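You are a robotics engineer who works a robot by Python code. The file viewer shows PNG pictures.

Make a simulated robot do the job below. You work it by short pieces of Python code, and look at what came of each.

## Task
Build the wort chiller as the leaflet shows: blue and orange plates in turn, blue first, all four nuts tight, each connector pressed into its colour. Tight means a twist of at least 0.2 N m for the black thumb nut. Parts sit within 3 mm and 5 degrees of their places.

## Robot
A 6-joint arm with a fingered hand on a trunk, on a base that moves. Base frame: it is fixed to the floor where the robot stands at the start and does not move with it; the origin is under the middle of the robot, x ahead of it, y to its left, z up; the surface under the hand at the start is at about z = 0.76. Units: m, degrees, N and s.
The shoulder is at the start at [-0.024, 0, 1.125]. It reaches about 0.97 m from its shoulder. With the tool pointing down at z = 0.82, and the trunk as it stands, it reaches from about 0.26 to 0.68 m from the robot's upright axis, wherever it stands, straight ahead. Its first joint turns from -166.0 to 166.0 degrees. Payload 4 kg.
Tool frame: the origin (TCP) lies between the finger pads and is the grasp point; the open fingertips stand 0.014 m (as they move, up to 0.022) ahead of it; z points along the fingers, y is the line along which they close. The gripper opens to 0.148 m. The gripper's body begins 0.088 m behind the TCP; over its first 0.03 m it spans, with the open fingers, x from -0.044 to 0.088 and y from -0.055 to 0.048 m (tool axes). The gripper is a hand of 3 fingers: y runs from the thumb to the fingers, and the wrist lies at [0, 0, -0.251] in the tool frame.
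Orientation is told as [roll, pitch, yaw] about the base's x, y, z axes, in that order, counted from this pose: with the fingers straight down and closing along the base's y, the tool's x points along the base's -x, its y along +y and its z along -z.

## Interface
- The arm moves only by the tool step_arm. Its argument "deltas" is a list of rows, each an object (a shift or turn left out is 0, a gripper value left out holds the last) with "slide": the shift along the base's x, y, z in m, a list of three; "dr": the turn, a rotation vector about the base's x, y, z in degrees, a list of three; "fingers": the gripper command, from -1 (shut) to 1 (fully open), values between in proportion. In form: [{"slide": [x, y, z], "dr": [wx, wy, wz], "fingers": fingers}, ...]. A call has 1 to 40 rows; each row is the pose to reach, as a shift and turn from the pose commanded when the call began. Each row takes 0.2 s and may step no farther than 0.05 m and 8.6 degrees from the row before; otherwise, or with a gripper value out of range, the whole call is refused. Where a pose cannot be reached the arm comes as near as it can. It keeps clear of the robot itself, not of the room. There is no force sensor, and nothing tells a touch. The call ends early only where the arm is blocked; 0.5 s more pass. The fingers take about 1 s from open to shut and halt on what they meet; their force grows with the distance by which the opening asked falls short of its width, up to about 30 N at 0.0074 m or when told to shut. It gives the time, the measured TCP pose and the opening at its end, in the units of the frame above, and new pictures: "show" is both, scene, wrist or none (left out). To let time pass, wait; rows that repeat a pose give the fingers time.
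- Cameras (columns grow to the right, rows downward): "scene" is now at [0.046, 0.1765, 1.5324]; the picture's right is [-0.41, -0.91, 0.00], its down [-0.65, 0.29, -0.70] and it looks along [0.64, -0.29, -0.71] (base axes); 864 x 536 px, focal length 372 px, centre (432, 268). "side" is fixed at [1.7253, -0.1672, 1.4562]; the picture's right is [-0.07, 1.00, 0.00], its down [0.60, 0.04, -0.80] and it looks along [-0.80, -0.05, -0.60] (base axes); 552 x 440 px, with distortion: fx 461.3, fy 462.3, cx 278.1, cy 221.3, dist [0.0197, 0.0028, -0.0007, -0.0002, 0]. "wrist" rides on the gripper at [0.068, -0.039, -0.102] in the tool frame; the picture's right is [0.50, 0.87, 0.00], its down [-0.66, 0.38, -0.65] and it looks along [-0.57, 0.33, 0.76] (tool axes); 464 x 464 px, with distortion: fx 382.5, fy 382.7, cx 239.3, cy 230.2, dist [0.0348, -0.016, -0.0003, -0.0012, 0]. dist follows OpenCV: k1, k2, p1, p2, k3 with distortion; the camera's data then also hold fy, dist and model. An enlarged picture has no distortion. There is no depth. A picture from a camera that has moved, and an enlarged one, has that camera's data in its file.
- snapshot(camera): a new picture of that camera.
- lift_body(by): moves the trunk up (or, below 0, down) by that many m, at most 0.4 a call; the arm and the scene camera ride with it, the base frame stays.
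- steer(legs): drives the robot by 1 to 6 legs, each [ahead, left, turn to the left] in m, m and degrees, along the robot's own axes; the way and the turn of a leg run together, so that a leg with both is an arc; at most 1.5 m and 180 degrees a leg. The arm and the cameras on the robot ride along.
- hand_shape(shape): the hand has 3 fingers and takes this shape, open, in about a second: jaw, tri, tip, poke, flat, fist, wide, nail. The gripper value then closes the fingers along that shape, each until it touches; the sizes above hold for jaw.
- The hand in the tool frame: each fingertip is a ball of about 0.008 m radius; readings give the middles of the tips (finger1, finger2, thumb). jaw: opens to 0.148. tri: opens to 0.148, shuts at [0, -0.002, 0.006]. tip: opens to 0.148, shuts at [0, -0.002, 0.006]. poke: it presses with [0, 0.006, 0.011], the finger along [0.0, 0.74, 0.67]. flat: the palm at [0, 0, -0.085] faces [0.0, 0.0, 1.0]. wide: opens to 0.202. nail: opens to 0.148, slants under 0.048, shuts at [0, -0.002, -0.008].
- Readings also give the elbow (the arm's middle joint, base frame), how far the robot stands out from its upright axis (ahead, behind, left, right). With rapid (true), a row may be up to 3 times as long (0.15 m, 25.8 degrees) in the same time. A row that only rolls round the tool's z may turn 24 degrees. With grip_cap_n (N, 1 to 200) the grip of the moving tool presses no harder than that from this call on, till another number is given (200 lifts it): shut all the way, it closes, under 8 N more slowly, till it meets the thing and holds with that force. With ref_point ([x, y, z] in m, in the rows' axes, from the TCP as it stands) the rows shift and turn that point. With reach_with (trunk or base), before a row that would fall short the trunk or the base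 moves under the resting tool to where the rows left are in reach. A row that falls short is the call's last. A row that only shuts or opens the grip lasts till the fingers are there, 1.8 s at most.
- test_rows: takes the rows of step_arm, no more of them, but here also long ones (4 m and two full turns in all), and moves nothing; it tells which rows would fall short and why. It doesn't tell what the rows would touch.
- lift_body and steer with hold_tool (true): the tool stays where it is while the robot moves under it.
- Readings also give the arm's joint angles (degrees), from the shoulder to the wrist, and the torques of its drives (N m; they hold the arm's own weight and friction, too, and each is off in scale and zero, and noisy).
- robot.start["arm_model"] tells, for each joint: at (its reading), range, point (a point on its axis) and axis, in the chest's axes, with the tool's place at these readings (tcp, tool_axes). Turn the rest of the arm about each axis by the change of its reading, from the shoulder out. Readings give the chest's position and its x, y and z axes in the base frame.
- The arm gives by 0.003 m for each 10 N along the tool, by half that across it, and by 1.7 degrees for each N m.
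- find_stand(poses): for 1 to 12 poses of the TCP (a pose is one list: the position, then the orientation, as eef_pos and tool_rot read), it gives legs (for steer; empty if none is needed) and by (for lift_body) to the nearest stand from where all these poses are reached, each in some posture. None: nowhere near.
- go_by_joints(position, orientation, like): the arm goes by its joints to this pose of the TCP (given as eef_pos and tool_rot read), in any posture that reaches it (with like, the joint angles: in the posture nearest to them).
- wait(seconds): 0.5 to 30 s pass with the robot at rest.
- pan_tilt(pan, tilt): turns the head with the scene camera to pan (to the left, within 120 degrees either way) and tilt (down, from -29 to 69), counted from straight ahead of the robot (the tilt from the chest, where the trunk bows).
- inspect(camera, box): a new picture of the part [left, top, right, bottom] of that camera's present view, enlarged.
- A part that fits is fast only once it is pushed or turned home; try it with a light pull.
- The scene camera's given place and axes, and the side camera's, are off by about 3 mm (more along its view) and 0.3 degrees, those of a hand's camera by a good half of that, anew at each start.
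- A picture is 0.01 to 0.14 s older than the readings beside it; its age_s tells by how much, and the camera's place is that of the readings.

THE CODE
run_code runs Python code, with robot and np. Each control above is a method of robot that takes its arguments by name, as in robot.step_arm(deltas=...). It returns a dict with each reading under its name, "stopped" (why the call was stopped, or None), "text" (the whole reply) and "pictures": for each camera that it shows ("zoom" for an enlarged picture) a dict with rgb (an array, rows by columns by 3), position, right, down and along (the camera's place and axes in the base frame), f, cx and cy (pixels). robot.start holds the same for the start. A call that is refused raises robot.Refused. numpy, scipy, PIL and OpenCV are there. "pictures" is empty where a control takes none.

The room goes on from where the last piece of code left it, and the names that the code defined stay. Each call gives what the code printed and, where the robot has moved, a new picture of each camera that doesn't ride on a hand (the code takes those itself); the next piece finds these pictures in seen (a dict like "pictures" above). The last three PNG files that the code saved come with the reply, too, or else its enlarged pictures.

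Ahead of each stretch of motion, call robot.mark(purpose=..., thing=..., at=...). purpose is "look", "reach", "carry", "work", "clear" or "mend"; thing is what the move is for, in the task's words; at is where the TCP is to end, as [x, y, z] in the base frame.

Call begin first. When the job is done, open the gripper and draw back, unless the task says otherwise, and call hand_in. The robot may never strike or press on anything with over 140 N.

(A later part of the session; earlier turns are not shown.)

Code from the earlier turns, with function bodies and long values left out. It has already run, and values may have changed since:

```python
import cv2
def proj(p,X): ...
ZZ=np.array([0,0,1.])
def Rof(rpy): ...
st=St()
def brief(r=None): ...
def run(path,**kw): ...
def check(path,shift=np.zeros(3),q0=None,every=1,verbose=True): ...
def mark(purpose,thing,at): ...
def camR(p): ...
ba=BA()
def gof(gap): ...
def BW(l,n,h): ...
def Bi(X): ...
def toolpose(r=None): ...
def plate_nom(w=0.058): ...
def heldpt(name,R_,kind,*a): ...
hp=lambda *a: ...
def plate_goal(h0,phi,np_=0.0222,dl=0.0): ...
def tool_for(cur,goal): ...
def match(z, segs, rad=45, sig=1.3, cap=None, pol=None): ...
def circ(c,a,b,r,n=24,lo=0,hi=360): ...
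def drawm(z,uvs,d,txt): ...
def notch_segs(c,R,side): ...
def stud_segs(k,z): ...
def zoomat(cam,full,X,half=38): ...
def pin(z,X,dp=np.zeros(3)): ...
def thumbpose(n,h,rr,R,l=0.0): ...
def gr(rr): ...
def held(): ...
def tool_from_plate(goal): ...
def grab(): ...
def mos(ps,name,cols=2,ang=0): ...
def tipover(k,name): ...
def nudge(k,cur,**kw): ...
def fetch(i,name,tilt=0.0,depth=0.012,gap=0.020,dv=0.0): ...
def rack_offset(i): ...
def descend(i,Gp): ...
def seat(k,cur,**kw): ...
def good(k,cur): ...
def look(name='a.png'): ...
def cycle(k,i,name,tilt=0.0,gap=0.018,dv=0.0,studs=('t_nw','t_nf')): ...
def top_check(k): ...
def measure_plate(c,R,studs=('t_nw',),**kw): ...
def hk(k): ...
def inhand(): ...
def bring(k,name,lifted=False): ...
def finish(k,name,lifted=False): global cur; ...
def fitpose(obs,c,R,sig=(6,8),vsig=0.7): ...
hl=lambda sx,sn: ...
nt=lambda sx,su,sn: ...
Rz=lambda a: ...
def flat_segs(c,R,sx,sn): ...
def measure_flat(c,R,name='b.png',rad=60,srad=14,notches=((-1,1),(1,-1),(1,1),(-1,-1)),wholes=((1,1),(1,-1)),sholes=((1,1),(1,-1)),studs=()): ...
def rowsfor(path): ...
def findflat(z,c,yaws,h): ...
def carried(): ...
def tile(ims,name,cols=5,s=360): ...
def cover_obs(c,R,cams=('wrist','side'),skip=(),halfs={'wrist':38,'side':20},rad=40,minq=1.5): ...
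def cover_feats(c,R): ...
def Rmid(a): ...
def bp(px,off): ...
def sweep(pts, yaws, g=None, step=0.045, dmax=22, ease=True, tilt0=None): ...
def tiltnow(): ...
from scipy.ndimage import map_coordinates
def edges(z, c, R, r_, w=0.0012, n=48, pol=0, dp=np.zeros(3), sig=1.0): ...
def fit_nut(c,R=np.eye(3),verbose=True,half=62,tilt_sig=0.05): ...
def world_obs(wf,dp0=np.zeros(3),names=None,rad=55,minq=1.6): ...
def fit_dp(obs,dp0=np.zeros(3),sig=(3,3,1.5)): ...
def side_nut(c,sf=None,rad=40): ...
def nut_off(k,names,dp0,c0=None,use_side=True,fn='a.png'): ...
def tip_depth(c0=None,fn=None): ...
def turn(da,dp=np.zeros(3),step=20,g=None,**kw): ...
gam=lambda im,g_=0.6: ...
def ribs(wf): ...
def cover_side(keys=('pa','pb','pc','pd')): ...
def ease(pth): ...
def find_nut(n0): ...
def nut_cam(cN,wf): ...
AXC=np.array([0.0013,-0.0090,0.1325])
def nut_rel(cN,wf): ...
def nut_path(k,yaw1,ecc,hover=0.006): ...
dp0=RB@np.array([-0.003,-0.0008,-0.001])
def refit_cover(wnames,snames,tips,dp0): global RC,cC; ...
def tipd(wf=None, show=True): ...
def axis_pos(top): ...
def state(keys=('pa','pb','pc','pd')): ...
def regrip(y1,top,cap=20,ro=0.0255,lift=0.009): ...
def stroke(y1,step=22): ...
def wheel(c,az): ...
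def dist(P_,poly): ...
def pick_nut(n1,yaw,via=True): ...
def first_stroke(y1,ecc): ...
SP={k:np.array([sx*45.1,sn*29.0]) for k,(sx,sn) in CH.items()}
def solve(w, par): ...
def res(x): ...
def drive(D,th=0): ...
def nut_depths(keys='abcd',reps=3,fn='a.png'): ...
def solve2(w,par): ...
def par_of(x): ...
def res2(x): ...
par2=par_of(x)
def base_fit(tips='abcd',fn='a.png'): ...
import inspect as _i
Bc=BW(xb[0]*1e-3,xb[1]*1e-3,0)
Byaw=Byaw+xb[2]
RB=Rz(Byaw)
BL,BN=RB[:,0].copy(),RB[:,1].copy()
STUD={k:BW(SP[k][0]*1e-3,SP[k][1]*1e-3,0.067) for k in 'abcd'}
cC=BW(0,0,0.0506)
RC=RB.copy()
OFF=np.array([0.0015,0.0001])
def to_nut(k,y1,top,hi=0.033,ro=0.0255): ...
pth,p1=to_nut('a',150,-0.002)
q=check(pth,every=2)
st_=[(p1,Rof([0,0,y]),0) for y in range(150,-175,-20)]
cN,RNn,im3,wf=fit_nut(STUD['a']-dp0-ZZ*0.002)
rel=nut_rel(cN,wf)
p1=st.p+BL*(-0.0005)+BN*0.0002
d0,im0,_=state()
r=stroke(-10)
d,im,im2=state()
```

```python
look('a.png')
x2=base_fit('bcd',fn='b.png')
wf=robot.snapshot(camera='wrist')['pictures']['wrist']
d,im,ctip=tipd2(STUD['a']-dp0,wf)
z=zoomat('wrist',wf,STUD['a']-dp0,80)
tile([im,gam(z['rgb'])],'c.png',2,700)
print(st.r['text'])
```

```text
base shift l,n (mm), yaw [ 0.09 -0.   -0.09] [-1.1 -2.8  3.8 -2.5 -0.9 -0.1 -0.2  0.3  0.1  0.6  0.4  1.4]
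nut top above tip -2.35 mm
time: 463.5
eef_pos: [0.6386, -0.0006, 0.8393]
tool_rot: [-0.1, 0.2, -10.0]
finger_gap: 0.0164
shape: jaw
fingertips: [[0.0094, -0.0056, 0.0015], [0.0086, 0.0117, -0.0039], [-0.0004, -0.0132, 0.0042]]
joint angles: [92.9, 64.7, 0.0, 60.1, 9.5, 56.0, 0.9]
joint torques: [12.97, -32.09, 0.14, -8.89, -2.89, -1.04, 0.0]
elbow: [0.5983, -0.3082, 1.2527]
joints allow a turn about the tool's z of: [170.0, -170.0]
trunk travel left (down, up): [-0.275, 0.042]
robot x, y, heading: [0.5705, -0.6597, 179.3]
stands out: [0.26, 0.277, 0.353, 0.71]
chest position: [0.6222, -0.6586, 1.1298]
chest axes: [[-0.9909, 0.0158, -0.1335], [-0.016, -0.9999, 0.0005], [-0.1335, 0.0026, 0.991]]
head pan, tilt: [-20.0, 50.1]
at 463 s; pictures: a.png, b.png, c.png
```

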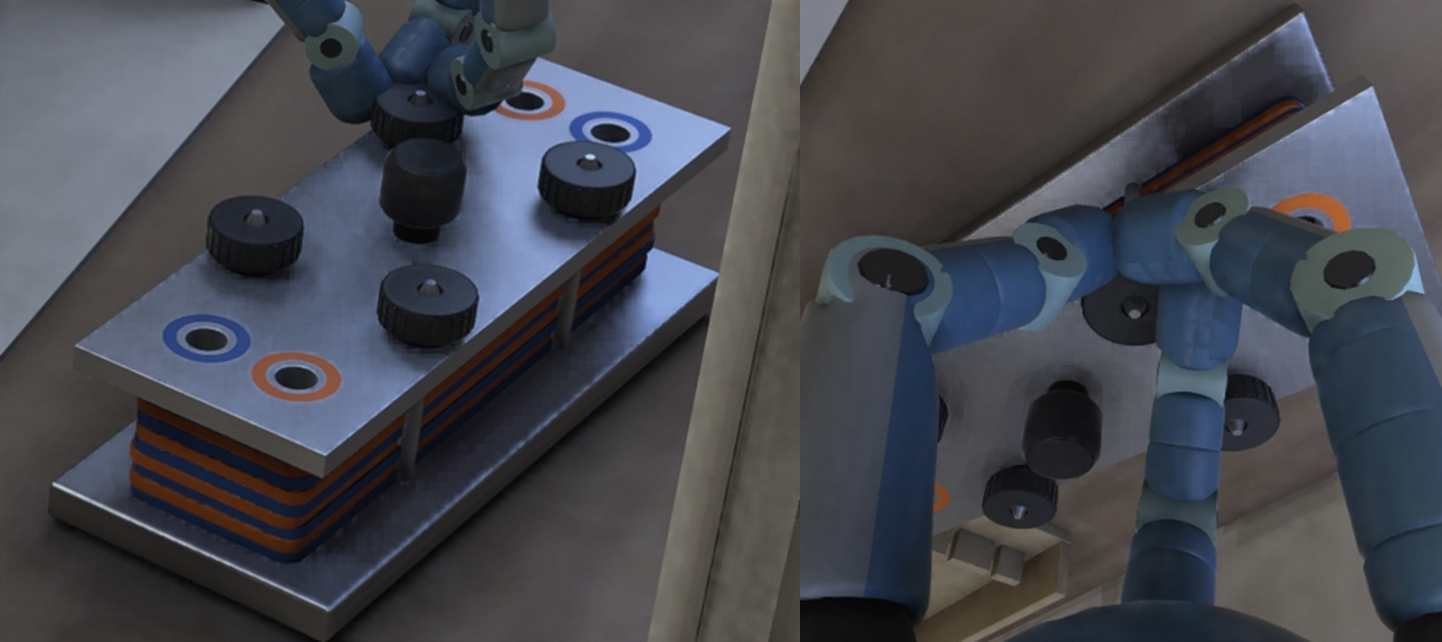

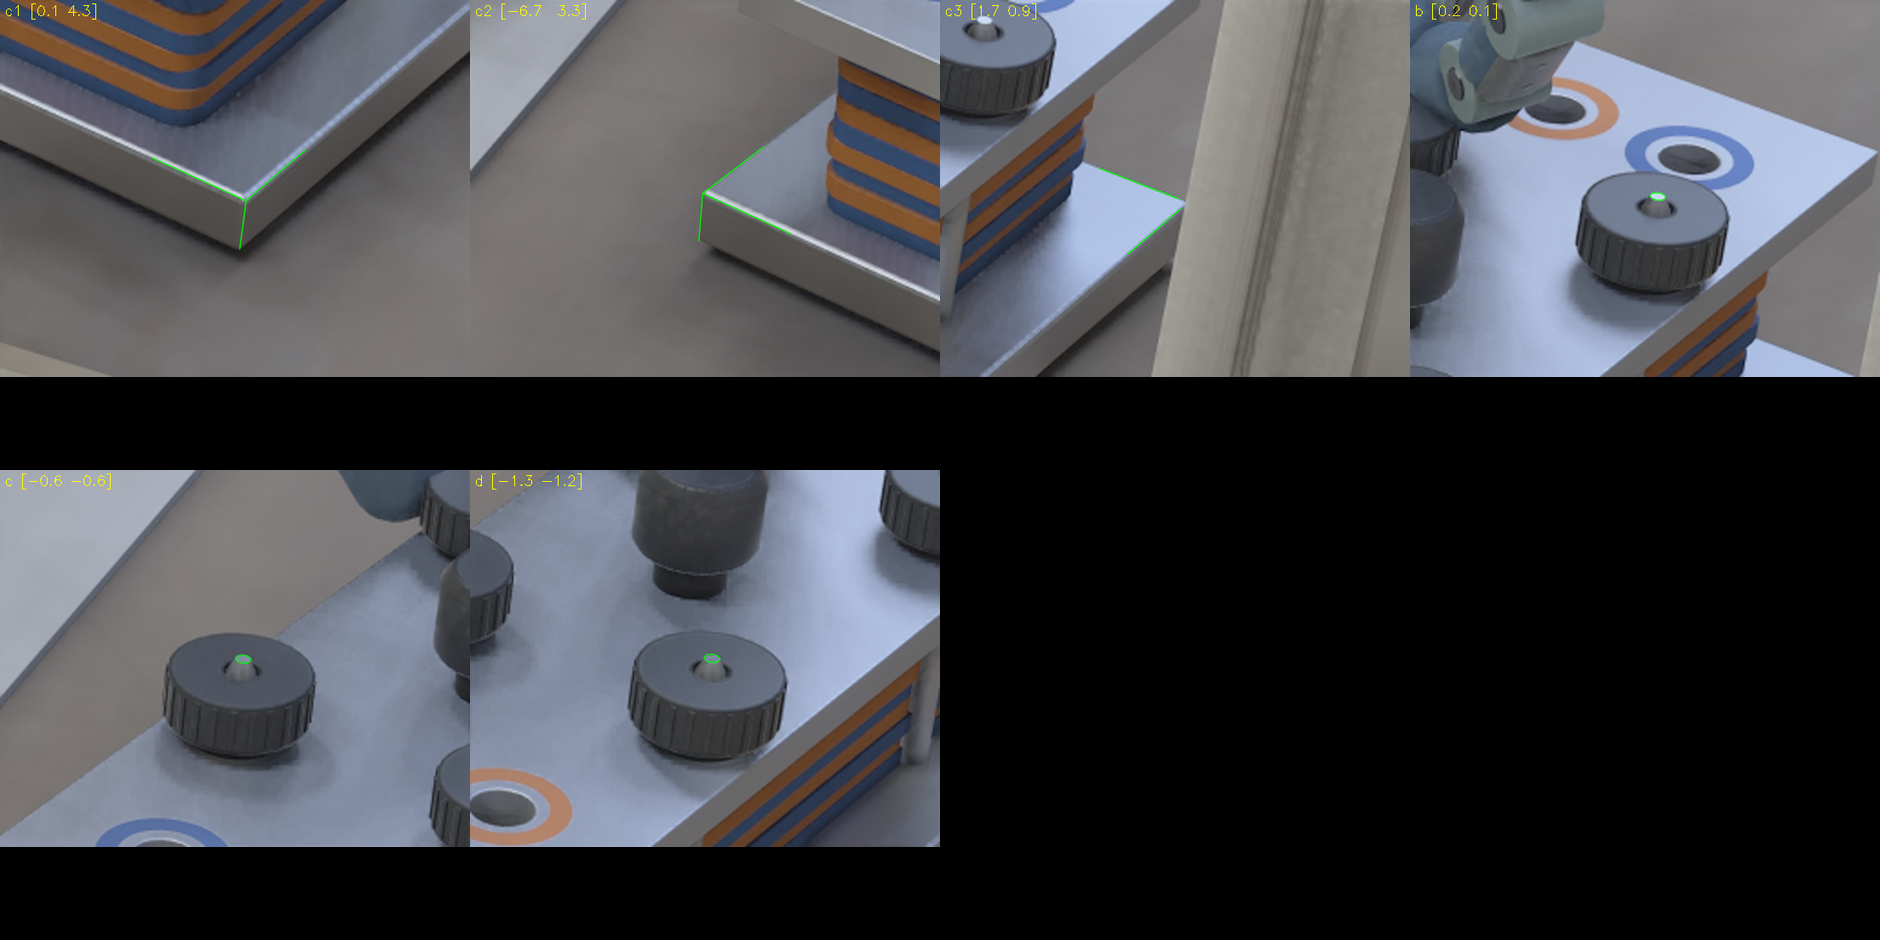

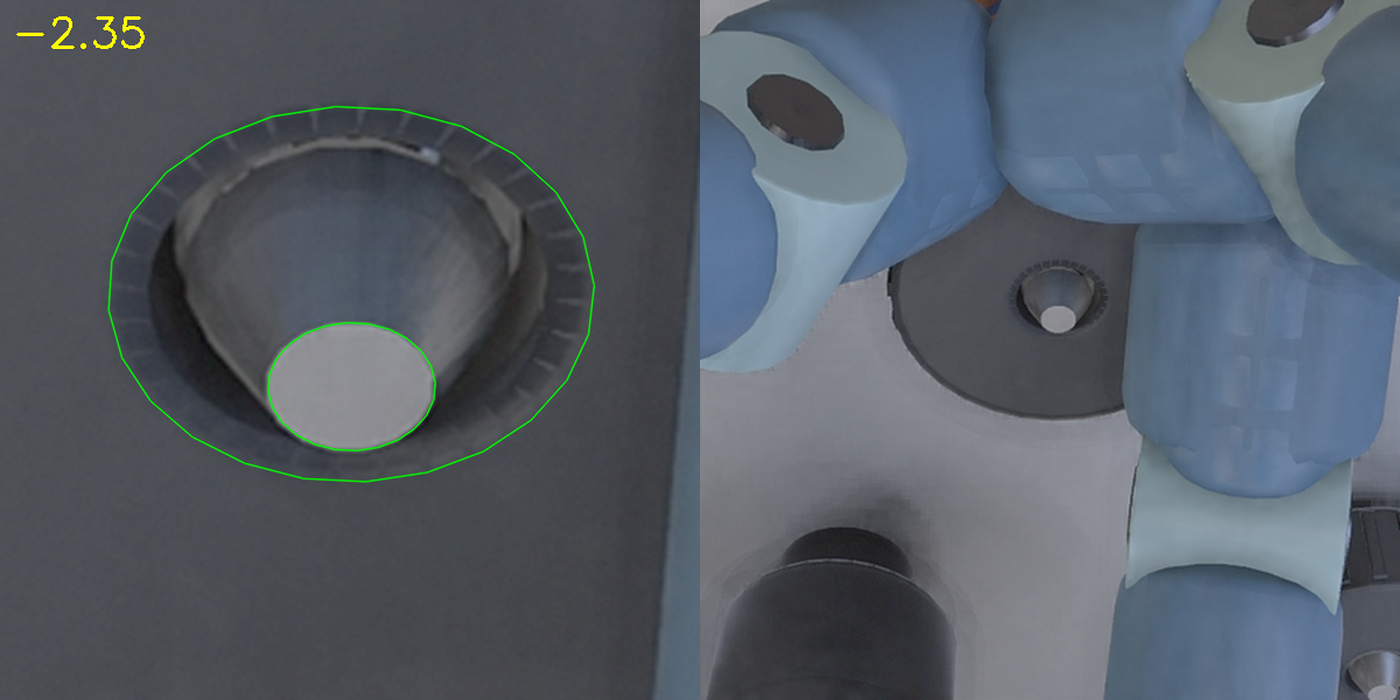

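```python
mark('mend','black thumb nut',st.p+ZZ*0.003)
p1=st.p.copy()
r=run([(p1+ZZ*0.003,st.R,gr(0.0255))]*2); brief(r); print(r['joint torques'],r['fingertips'],'pos',np.round((Bi(np.array(r['eef_pos']))-Bi(st.stud))*1e3,1))
wf=robot.snapshot(camera='wrist')['pictures']['wrist']
cN,RNn,im3,wf=fit_nut(STUD['a']-dp0-ZZ*0.0024)
rel=nut_rel(cN,wf); print('nut rel tool axis',np.round(rel*1e3,2),'world l,n',np.round(RB.T@(toolpose()[1]@rel)*1e3,2))
d,im,ctip=tipd2(cN+ZZ*0.0024,wf)
tile([gam(wf['rgb']),im,im3],'b.png',3,600)
nut_depths('abcd',fn='a.png'); ims=cover_side(); x2=base_fit('bcd',fn='c.png')
```

```text
t 464.4 T [0.593  0.2531 0.8475] rot [0.7, 0.1, -10.3] gap 0.0323 q [93.3, 63.9, 0.0, 60.3, 9.2, 56.0, 0.9] stop None
[3.67, -23.46, 0.71, -4.58, -0.48, 0.05, 0.11] [[0.0224, 0.0068, 0.0045], [-0.0064, 0.014, 0.0], [-0.0005, -0.0232, 0.0059]] pos [ 0.4 -1.1  6.3]
nut fit: inliers 38 / 57 normal deg [-0.1 -0.3]
nut rel tool axis [-0.42  4.36  8.9 ] world l,n [-1.59  4.2  -8.84]
nut top above tip -2.30 mm
nut top vs tip (relative, absolute) {'a': [-2.7, -2.8], 'b': [-2.44, -3.1], 'c': [-2.41, -2.07], 'd': [-2.4, -2.59]}
cover ports, mm up {'pa': (-0.37, 1.7), 'pb': (-0.53, 1.9), 'pc': (0.53, 2.4), 'pd': (0.19, 2.3)}
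base shift l,n (mm), yaw [-0.12  1.59 -0.61] [-0.2 -1.8  4.  -0.7  1.1  1.1 -4.2 -0.7 -0.3  2.4  0.3  0.3]
at 464 s; pictures: scene, side, b.png, a.png, c.png
```

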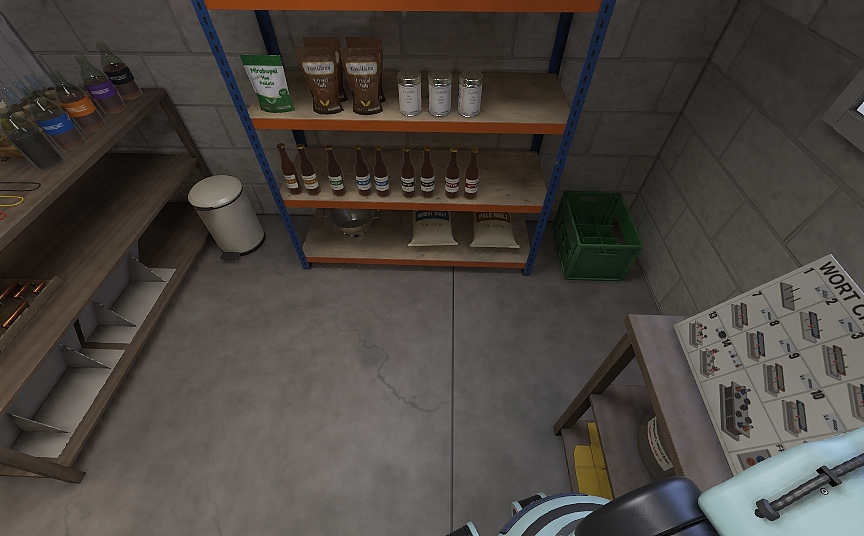

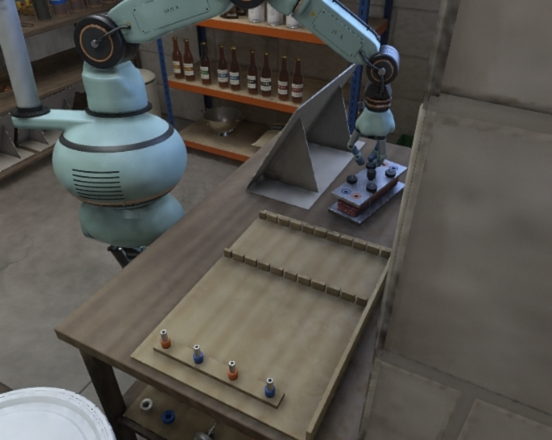

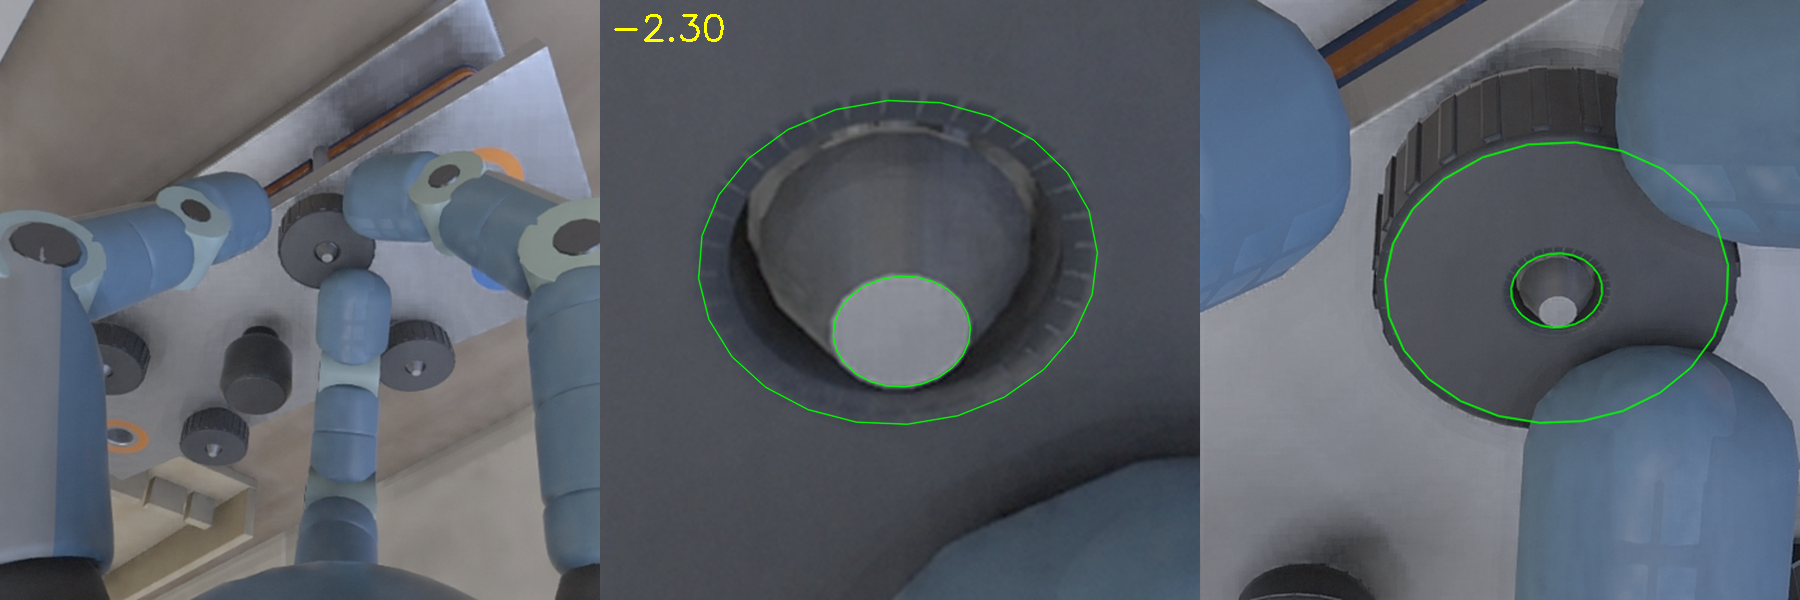

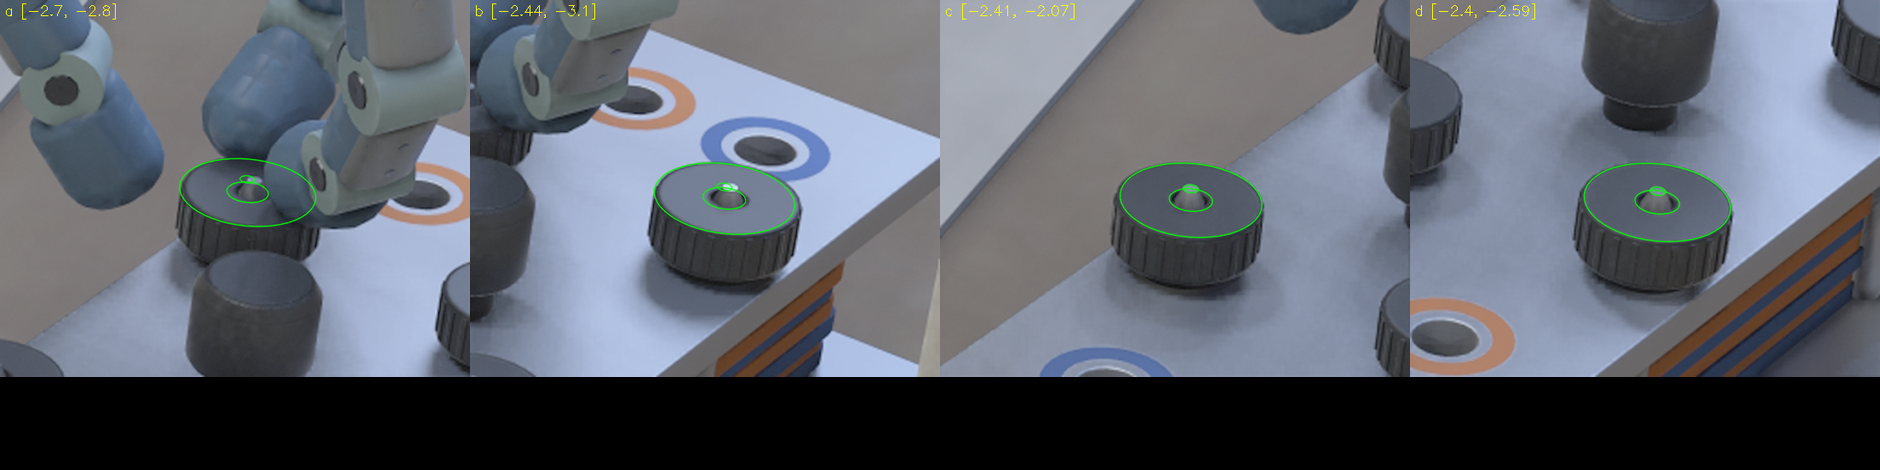

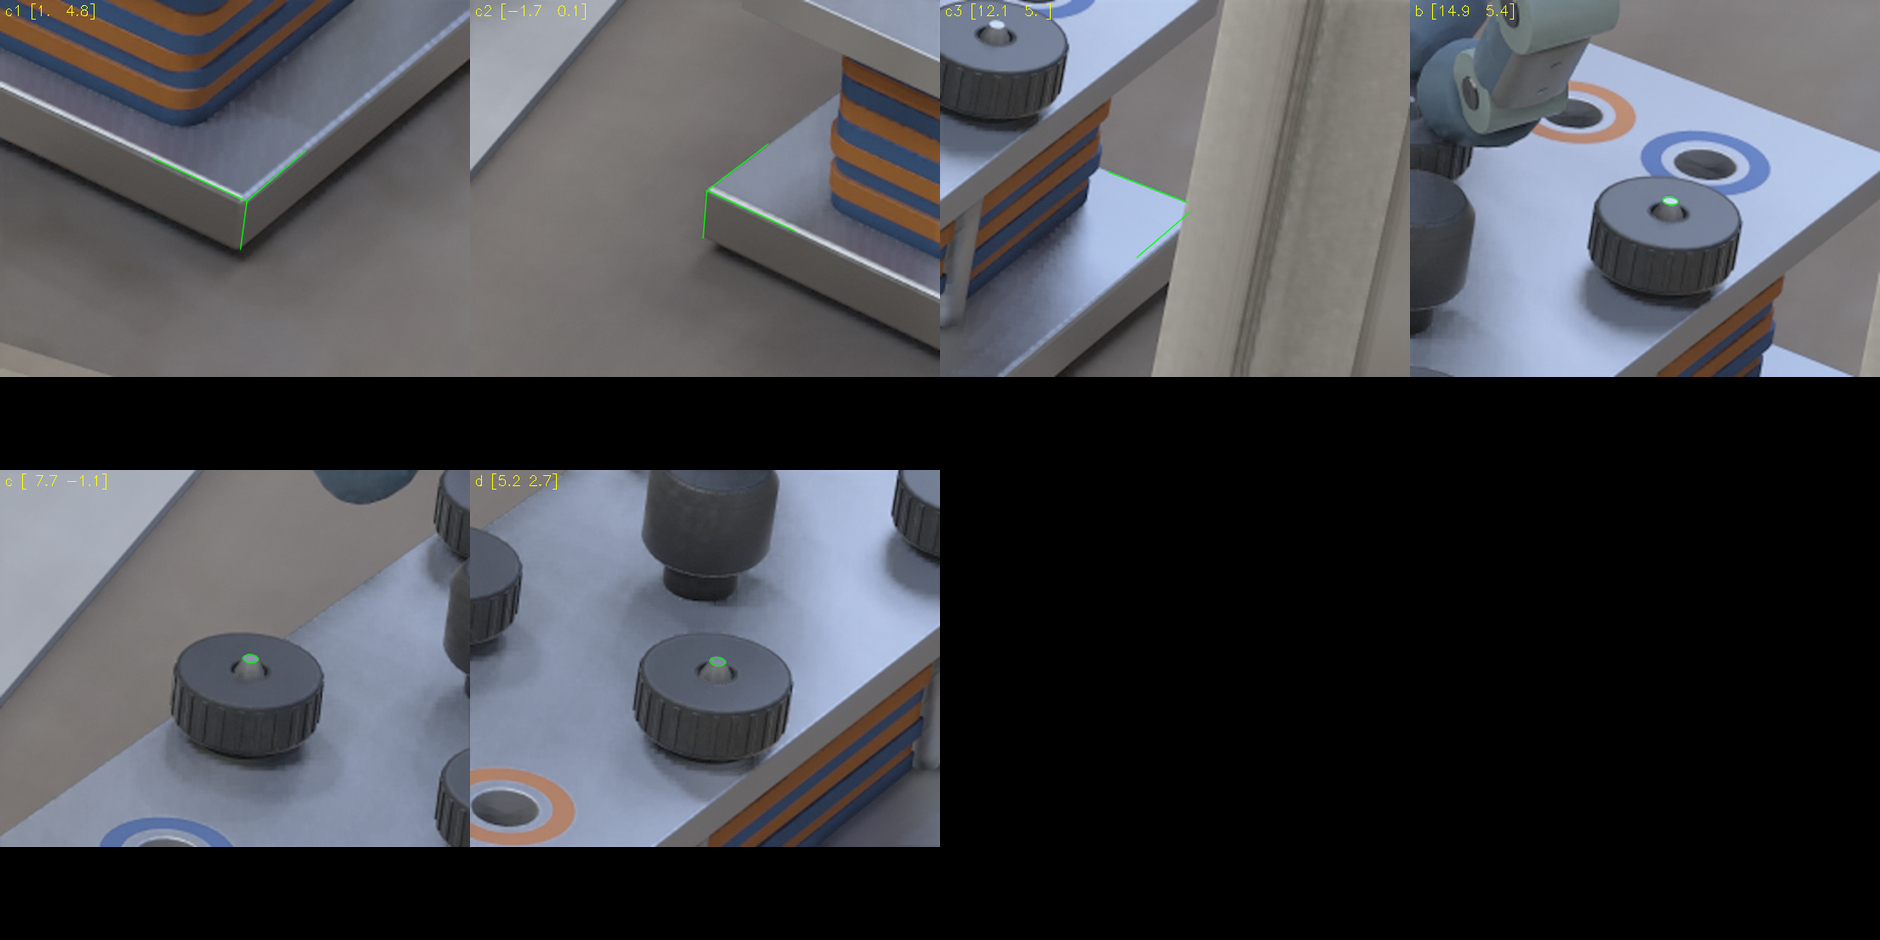

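```python
p1=st.p+ZZ*0.009
mark('mend','black thumb nut',p1)
r=run([(p1,st.R,st.g)]); brief(r); print(r['joint torques'],r['fingertips'])
def apply_shift(x):
    global Bc,Byaw,RB,BL,BN,STUD,cC,RC
    cl=Bi(cC); Rl=RB.T@RC
    Bc=BW(x[0]*1e-3,x[1]*1e-3,0); Byaw=Byaw+x[2]; RB=Rz(Byaw); BL,BN=RB[:,0].copy(),RB[:,1].copy()
    STUD={k:BW(SP[k][0]*1e-3,SP[k][1]*1e-3,0.067) for k in 'abcd'}; cC=BW(*cl); RC=RB@Rl
apply_shift(x2); x3=base_fit('bcd',fn='c.png'); apply_shift(x3); st.stud=STUD['a']
wf=robot.snapshot(camera='wrist')['pictures']['wrist']
cN,RNn,im3,wf=fit_nut(STUD['a']-dp0-ZZ*0.0024)
rel=nut_rel(cN,wf); print('nut rel tool axis',np.round(rel*1e3,2),'world l,n',np.round(RB.T@(toolpose()[1]@rel)*1e3,2),'cmd rel stud',np.round((Bi(st.p)-Bi(STUD['a']))*1e3,2))
d,im,ctip=tipd2(cN+ZZ*0.0024,wf)
tile([gam(wf['rgb']),im,im3],'b.png',3,600)
nut_depths('abcd',fn='a.png'); ims=cover_side()
```

```text
t 465.7 T [0.5955 0.2546 0.8536] rot [0.3, 0.1, -10.1] gap 0.0349 q [93.5, 63.4, 0.0, 60.3, 9.1, 56.8, 0.7] stop None
[2.97, -26.19, 0.16, -6.03, -0.01, -0.09, 0.03] [[0.0227, 0.0135, 0.0063], [-0.0232, 0.0138, 0.0057], [0.0001, -0.025, 0.0065]]
base shift l,n (mm), yaw [-0.2   0.31 -0.35] [-1.2 -2.2  3.8 -1.8 -0.7  0.3 -0.8  0.5  0.7  1.6  0.3  0.1]
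nut fit: inliers 54 / 61 normal deg [-0.  -0.2]
nut rel tool axis [ 0.92  4.38 15.4 ] world l,n [ -2.88   3.54 -15.38] cmd rel stud [ 1.83 -2.33 11.76]
nut top above tip -2.60 mm
nut top vs tip (relative, absolute) {'a': [-2.39, -2.2], 'b': [-2.31, -2.23], 'c': [-2.48, -2.19], 'd': [-2.48, -2.25]}
cover ports, mm up {'pa': (-0.01, 1.8), 'pb': (0.06, 2.1), 'pc': (0.36, 2.4), 'pd': (0.23, 2.3)}
at 466 s; pictures: scene, side, c.png, b.png, a.png
```

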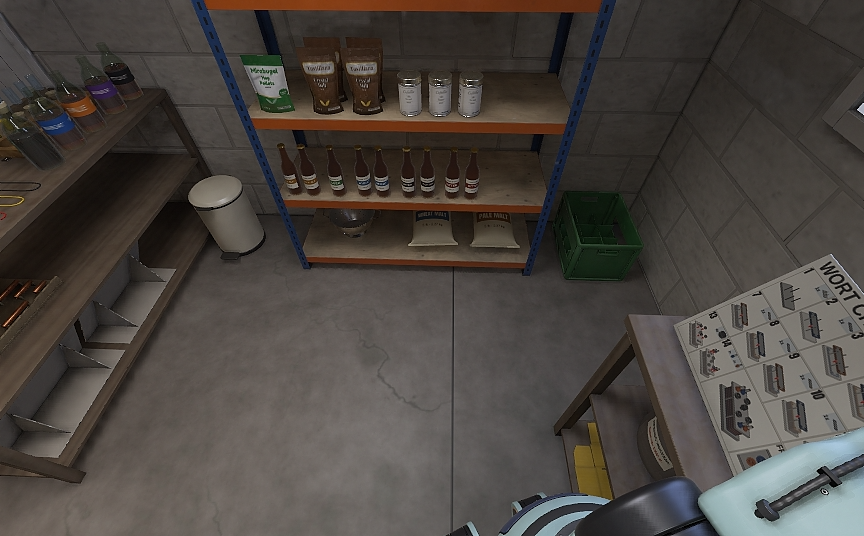

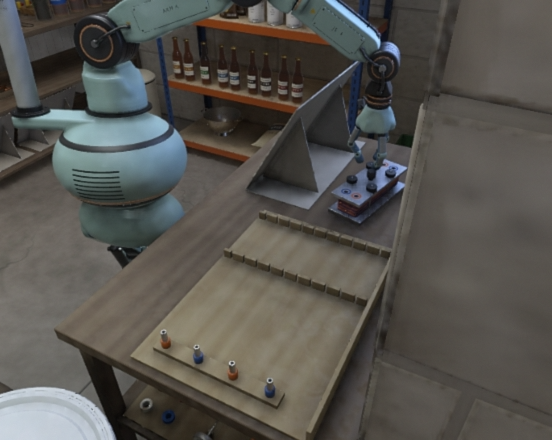

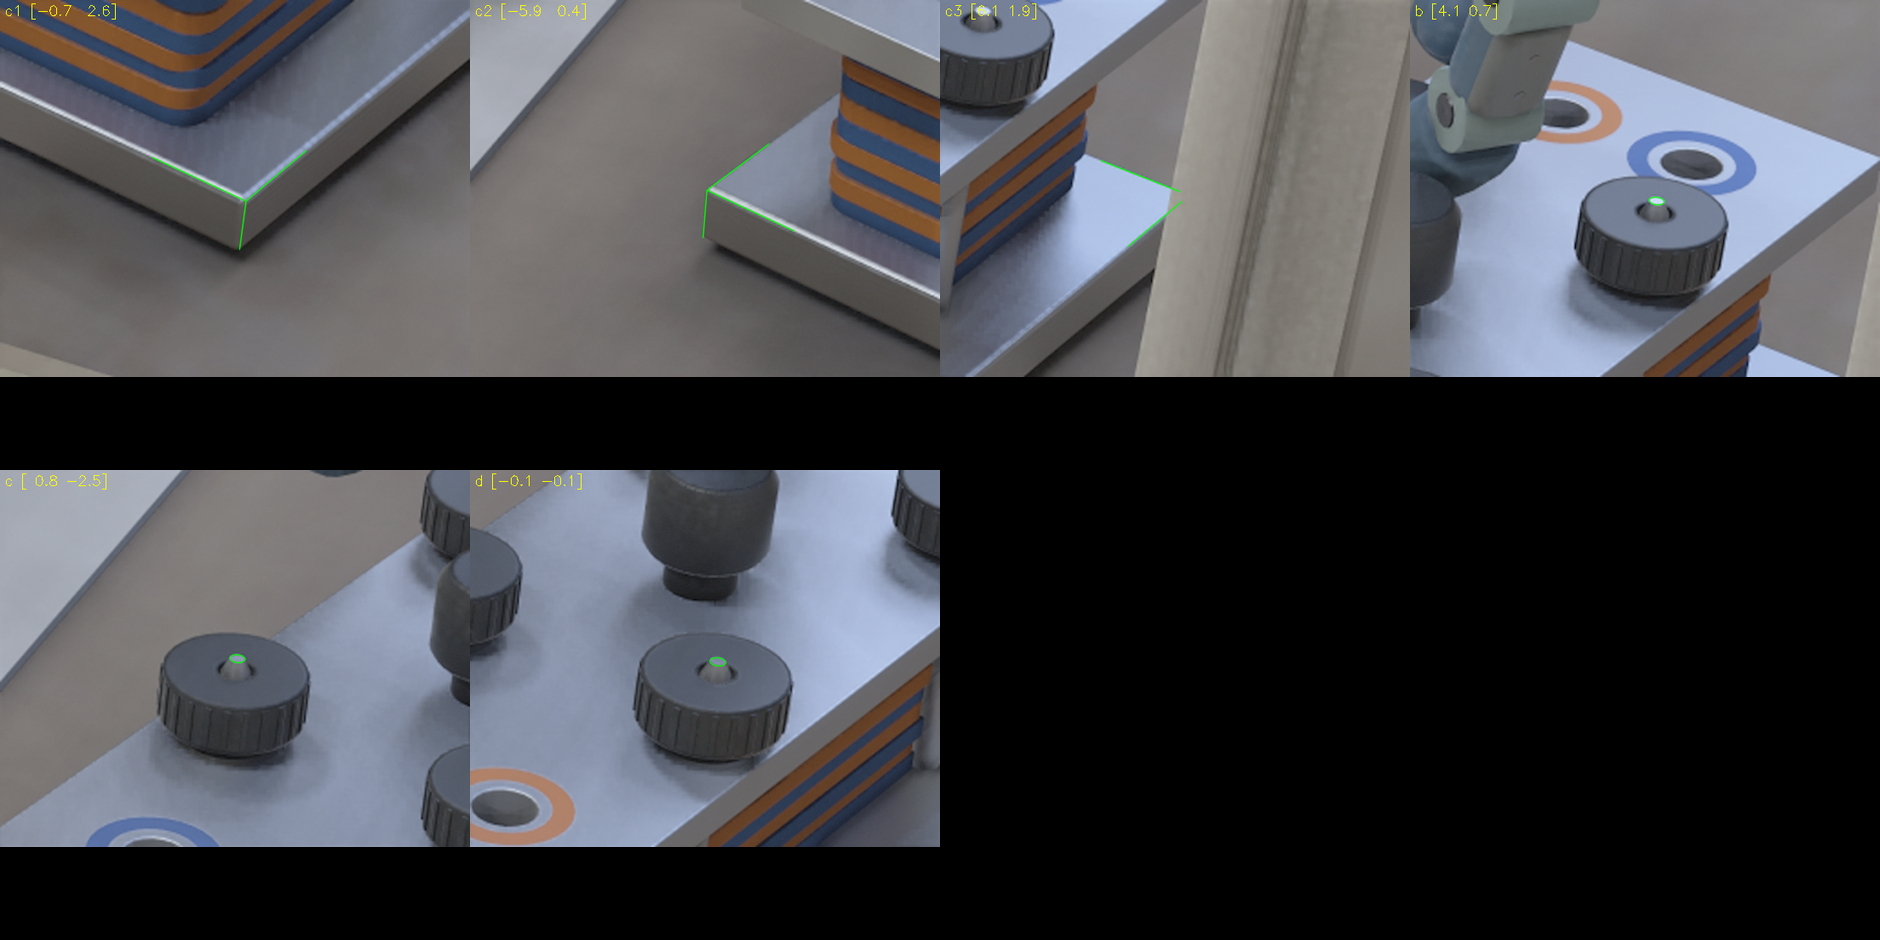

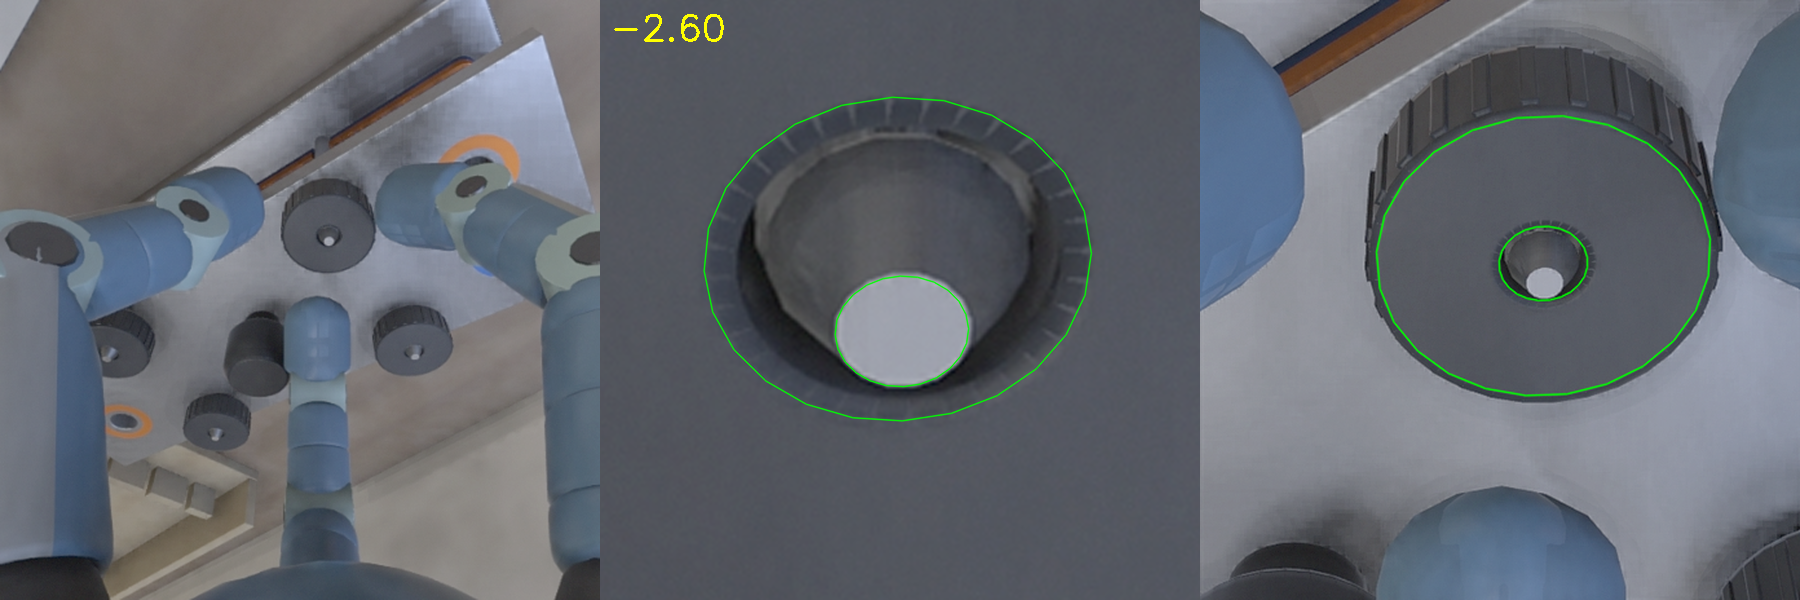

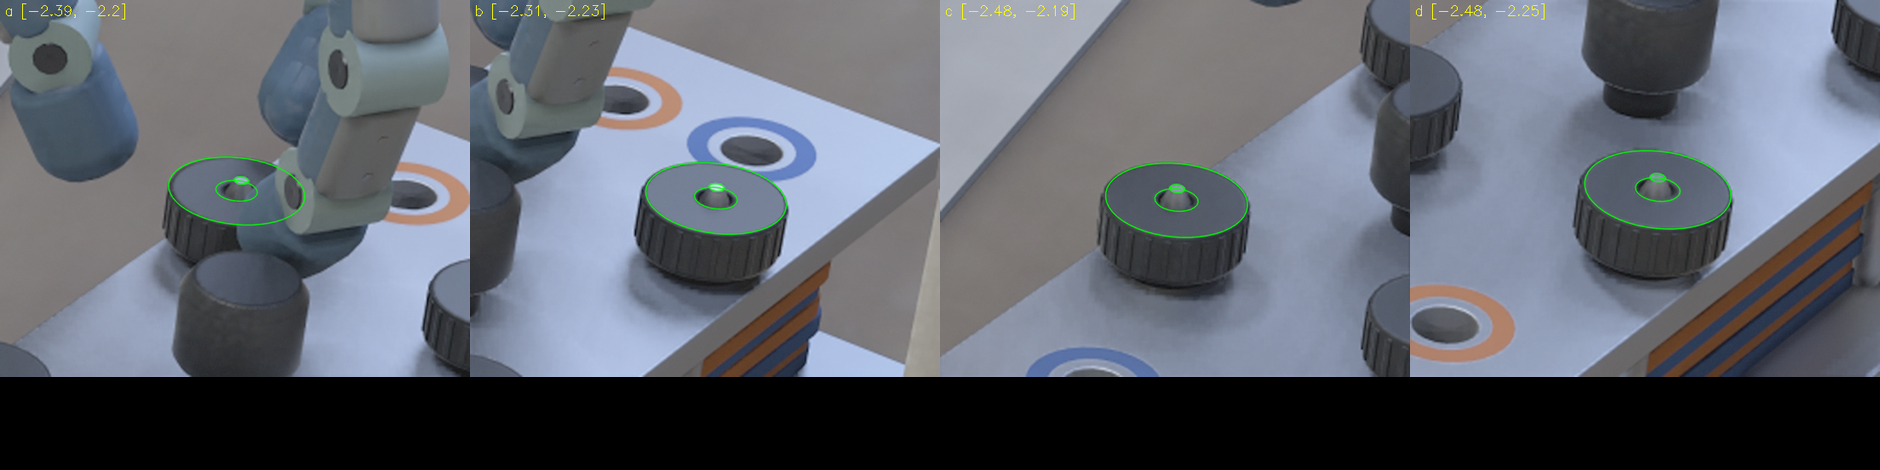

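```python
r=robot.snapshot(camera='wrist'); print([k for k in r.keys()]); print(r['text'][:600])
r=robot.inspect(camera='wrist',box=[100,100,200,200]); print([k for k in r.keys()])
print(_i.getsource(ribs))
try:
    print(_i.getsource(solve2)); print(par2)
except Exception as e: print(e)
print(np.round((Bi(np.array(st.r['eef_pos']))-Bi(STUD['a']))*1e3,2))
```

```text
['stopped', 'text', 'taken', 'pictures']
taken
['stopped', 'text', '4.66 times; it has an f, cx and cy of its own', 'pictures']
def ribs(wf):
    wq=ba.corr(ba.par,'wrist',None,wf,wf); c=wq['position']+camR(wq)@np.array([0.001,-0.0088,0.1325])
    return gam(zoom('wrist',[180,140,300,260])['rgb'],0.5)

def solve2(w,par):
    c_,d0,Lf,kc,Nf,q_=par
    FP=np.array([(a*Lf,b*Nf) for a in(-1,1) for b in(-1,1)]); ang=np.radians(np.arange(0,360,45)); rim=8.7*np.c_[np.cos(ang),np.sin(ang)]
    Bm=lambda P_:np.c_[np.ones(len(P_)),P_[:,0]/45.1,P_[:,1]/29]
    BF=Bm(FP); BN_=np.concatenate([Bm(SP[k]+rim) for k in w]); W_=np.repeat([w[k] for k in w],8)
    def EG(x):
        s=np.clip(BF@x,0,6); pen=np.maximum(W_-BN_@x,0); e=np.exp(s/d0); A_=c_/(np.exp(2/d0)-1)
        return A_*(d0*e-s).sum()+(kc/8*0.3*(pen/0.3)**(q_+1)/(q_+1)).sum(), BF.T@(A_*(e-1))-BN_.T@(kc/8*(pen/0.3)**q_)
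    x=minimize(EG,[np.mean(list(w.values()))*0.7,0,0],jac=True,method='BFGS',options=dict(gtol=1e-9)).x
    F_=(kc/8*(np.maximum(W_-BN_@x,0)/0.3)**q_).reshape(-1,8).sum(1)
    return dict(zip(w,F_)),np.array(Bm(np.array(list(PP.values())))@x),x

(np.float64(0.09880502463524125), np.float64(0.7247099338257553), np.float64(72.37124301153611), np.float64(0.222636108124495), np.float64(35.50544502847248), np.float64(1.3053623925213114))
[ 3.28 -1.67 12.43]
at 466 s; pictures: 1742_zoom.png
```

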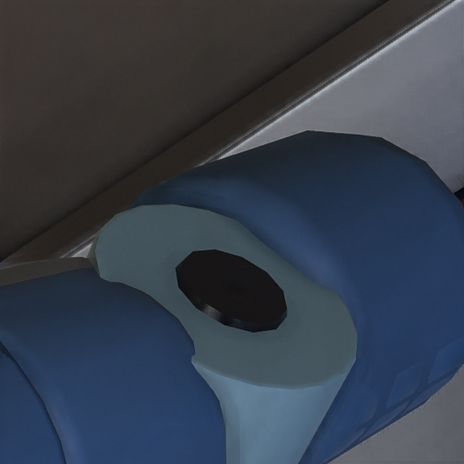

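```python
p1=st.p+BL*(-0.0024)+BN*0.0030; p1[2]=STUD['a'][2]-0.0026+0.0022
mark('mend','black thumb nut',p1)
r=run([(p1+ZZ*0.007,st.R,st.g),(p1,st.R,st.g)]); brief(r); print(r['joint torques'],r['fingertips'],np.round((Bi(np.array(st.r['eef_pos']))-Bi(STUD['a']))*1e3,2))
def centre(k):
    cN,RNn,im3,wf=fit_nut(STUD[k]-dp0-ZZ*0.0026)
    rel=nut_rel(cN,wf); w=RB.T@(toolpose()[1]@rel); print('nut rel tool axis, world l,n,z',np.round(w*1e3,2))
    d,im,ctip=tipd2(cN+ZZ*0.0026,wf); return w,cN,[gam(wf['rgb']),im,im3]
w,cN,ims=centre('a'); tile(ims,'a.png',3,600)
```

```text
t 466.6 T [0.5934 0.2561 0.8416] rot [0.3, 0.1, -10.1] gap 0.0349 q [93.2, 65.1, 0.0, 58.9, 9.2, 56.4, 0.8] stop None
[3.47, -27.21, 0.66, -6.01, 0.0, -0.08, 0.05] [[0.0227, 0.0135, 0.0063], [-0.0232, 0.0138, 0.0057], [0.0001, -0.025, 0.0065]] [ 0.84 -0.77  0.43]
nut fit: inliers 41 / 65 normal deg [-1.4  1. ]
nut rel tool axis, world l,n,z [-1.52  1.02 -0.99]
nut top above tip -2.65 mm
at 467 s; pictures: scene, side, a.png
```

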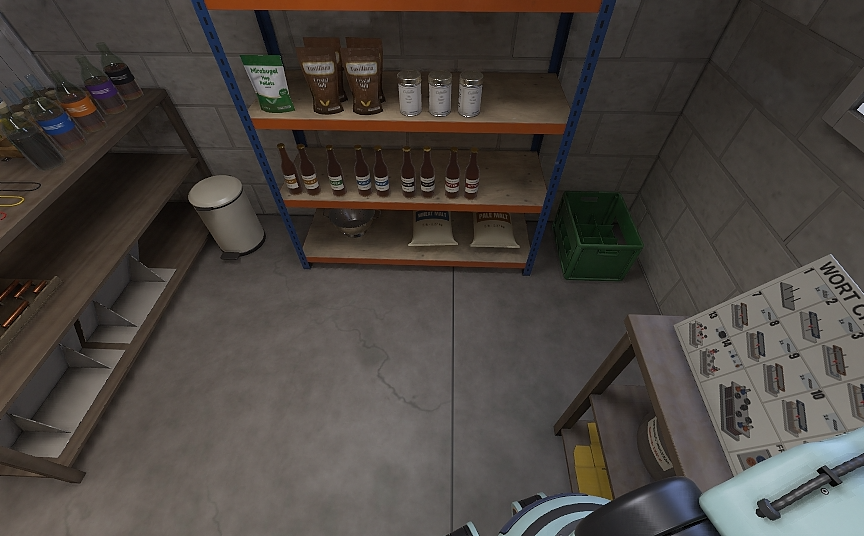

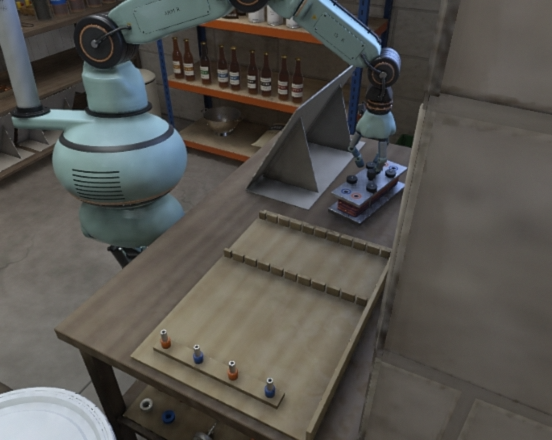

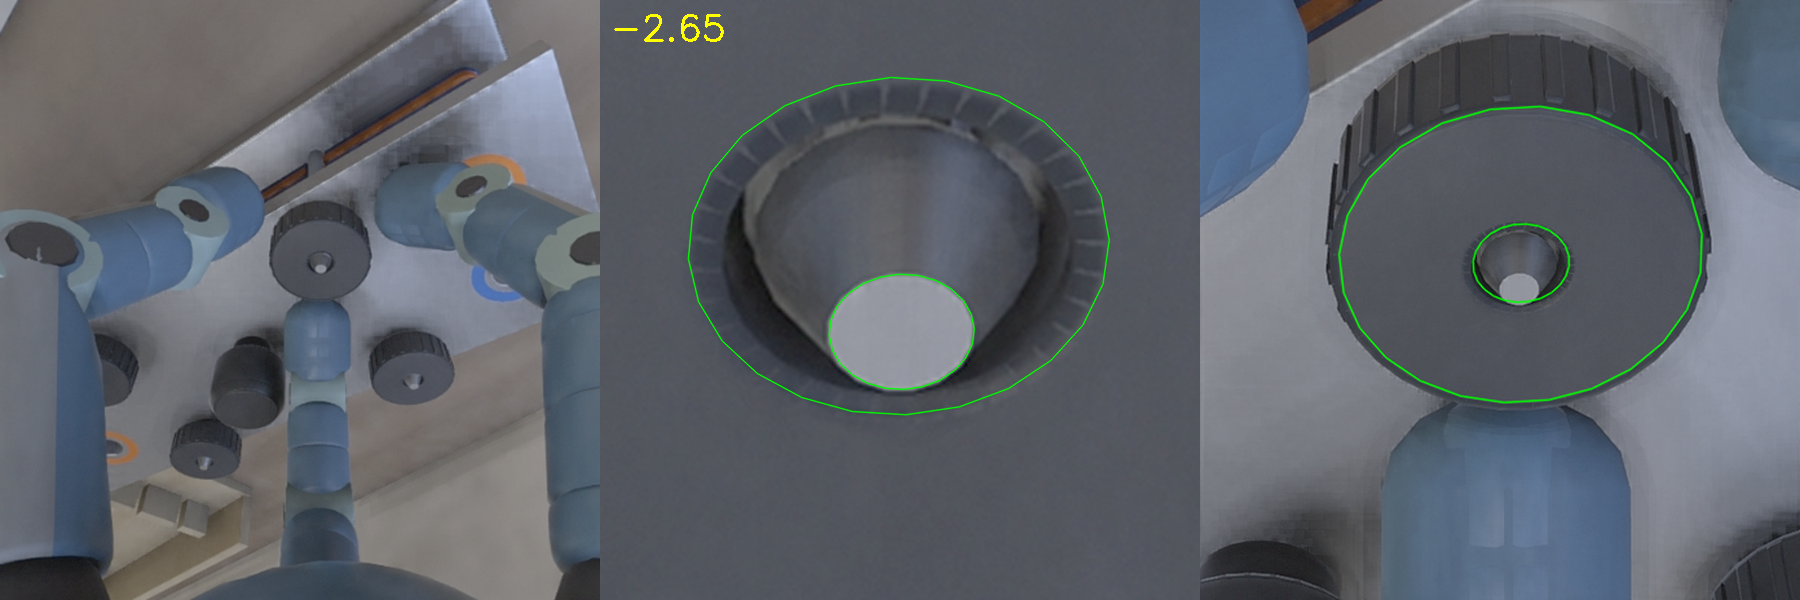

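```python
def ribphase(N=24,wf=None,scan=False):
    wf=wf or robot.snapshot(camera='wrist')['pictures']['wrist']
    wq=ba.corr(ba.par,'wrist',None,wf,wf); c=wq['position']+camR(wq)@AXC
    dep,im,ct=tipd2(c+ZZ*0.0,wf,show=False); c=ct+ZZ*dep
    z=zoomat('wrist',wf,c,62); f_=z['position']-c; a0=np.degrees(np.arctan2(f_[1],f_[0]))
    ang=a0+np.linspace(-30,30,241); I=cv2.GaussianBlur(z['rgb'].astype(np.float32).mean(2),(0,0),0.8); prof=[]
    for h in np.linspace(0.0025,0.009,14):
        P_=c+0.0138*np.c_[np.cos(np.radians(ang)),np.sin(np.radians(ang)),0*ang]-ZZ*h; uv=proj(z,P_)
        prof.append(map_coordinates(I,[uv[:,1],uv[:,0]],order=1))
    p=np.mean(prof,0); g=np.abs(p-cv2.GaussianBlur(p[None],(0,0),8)[0]); g-=g.mean(); wn=np.hanning(len(g))**0.5
    if scan: print({n:round(abs((g*wn*np.exp(-1j*n*np.radians(ang))).sum()),0) for n in range(18,34,2)})
    ph=-np.degrees(np.angle((g*wn*np.exp(-1j*N*np.radians(ang))).sum()))/N
    return ph%(360/N),dep,gam(z['rgb'],0.5)
def swing(r):
    f=np.array(r['fingertips']); a=np.degrees(np.arctan2(f[:,1],f[:,0])); return np.round((a-np.array([30,150,-90])+180)%360-180,0),np.round(np.hypot(f[:,0],f[:,1])*1e3,1)
def nudge(da,n=1):
    p0=st.p.copy(); y0=st.yaw
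    r=run([(p0,Rof([0,0,y0+da*(i+1)/n]),st.g) for i in range(n)]); st.yaw=y0+da
    ph,dep,im=ribphase(); s,rr=swing(r)
    print('yaw %.0f J6 %.2f  J1 %.1f J2 %.1f swing %s r %s rib %.1f depth %.2f'%(st.yaw,r['joint torques'][-1],r['joint torques'][0],r['joint torques'][1],s,rr,ph,dep*1e3))
    return r,im,s
p1=st.p+BL*(-0.0006)+BN*0.0005
mark('work','black thumb nut',p1)
r=run([(p1,st.R,-1)],grip_cap_n=25); print('shut',r['finger_gap'],swing(r),r['joint torques'])
ph,dep,im=ribphase(scan=True); print(ph,dep); ims=[im]
for i in range(2):
    r,im,s=nudge(-7); ims.append(im)
    if np.abs(s).max()>14: break
tile(ims,'a.png',3,600)
```

```text
shut 0.0228 (array([ 1., -1., -0.]), array([17.5, 18.1, 18.2])) [3.88, -30.15, 0.77, -8.56, -0.24, -0.71, 0.11]
{18: np.float64(18.0), 20: np.float64(10.0), 22: np.float64(20.0), 24: np.float64(35.0), 26: np.float64(42.0), 28: np.float64(38.0), 30: np.float64(24.0), 32: np.float64(8.0)}
11.541126439119466 -0.0027000000000000106
yaw -17 J6 0.06  J1 3.5 J2 -31.0 swing [ 1. -6. -0.] r [17.4 17.3 18.2] rib 10.6 depth -2.80
yaw -24 J6 0.10  J1 2.1 J2 -31.3 swing [ 1. -6. -0.] r [17.4 17.3 18.2] rib 3.1 depth -2.70
at 470 s; pictures: scene, side, a.png
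```

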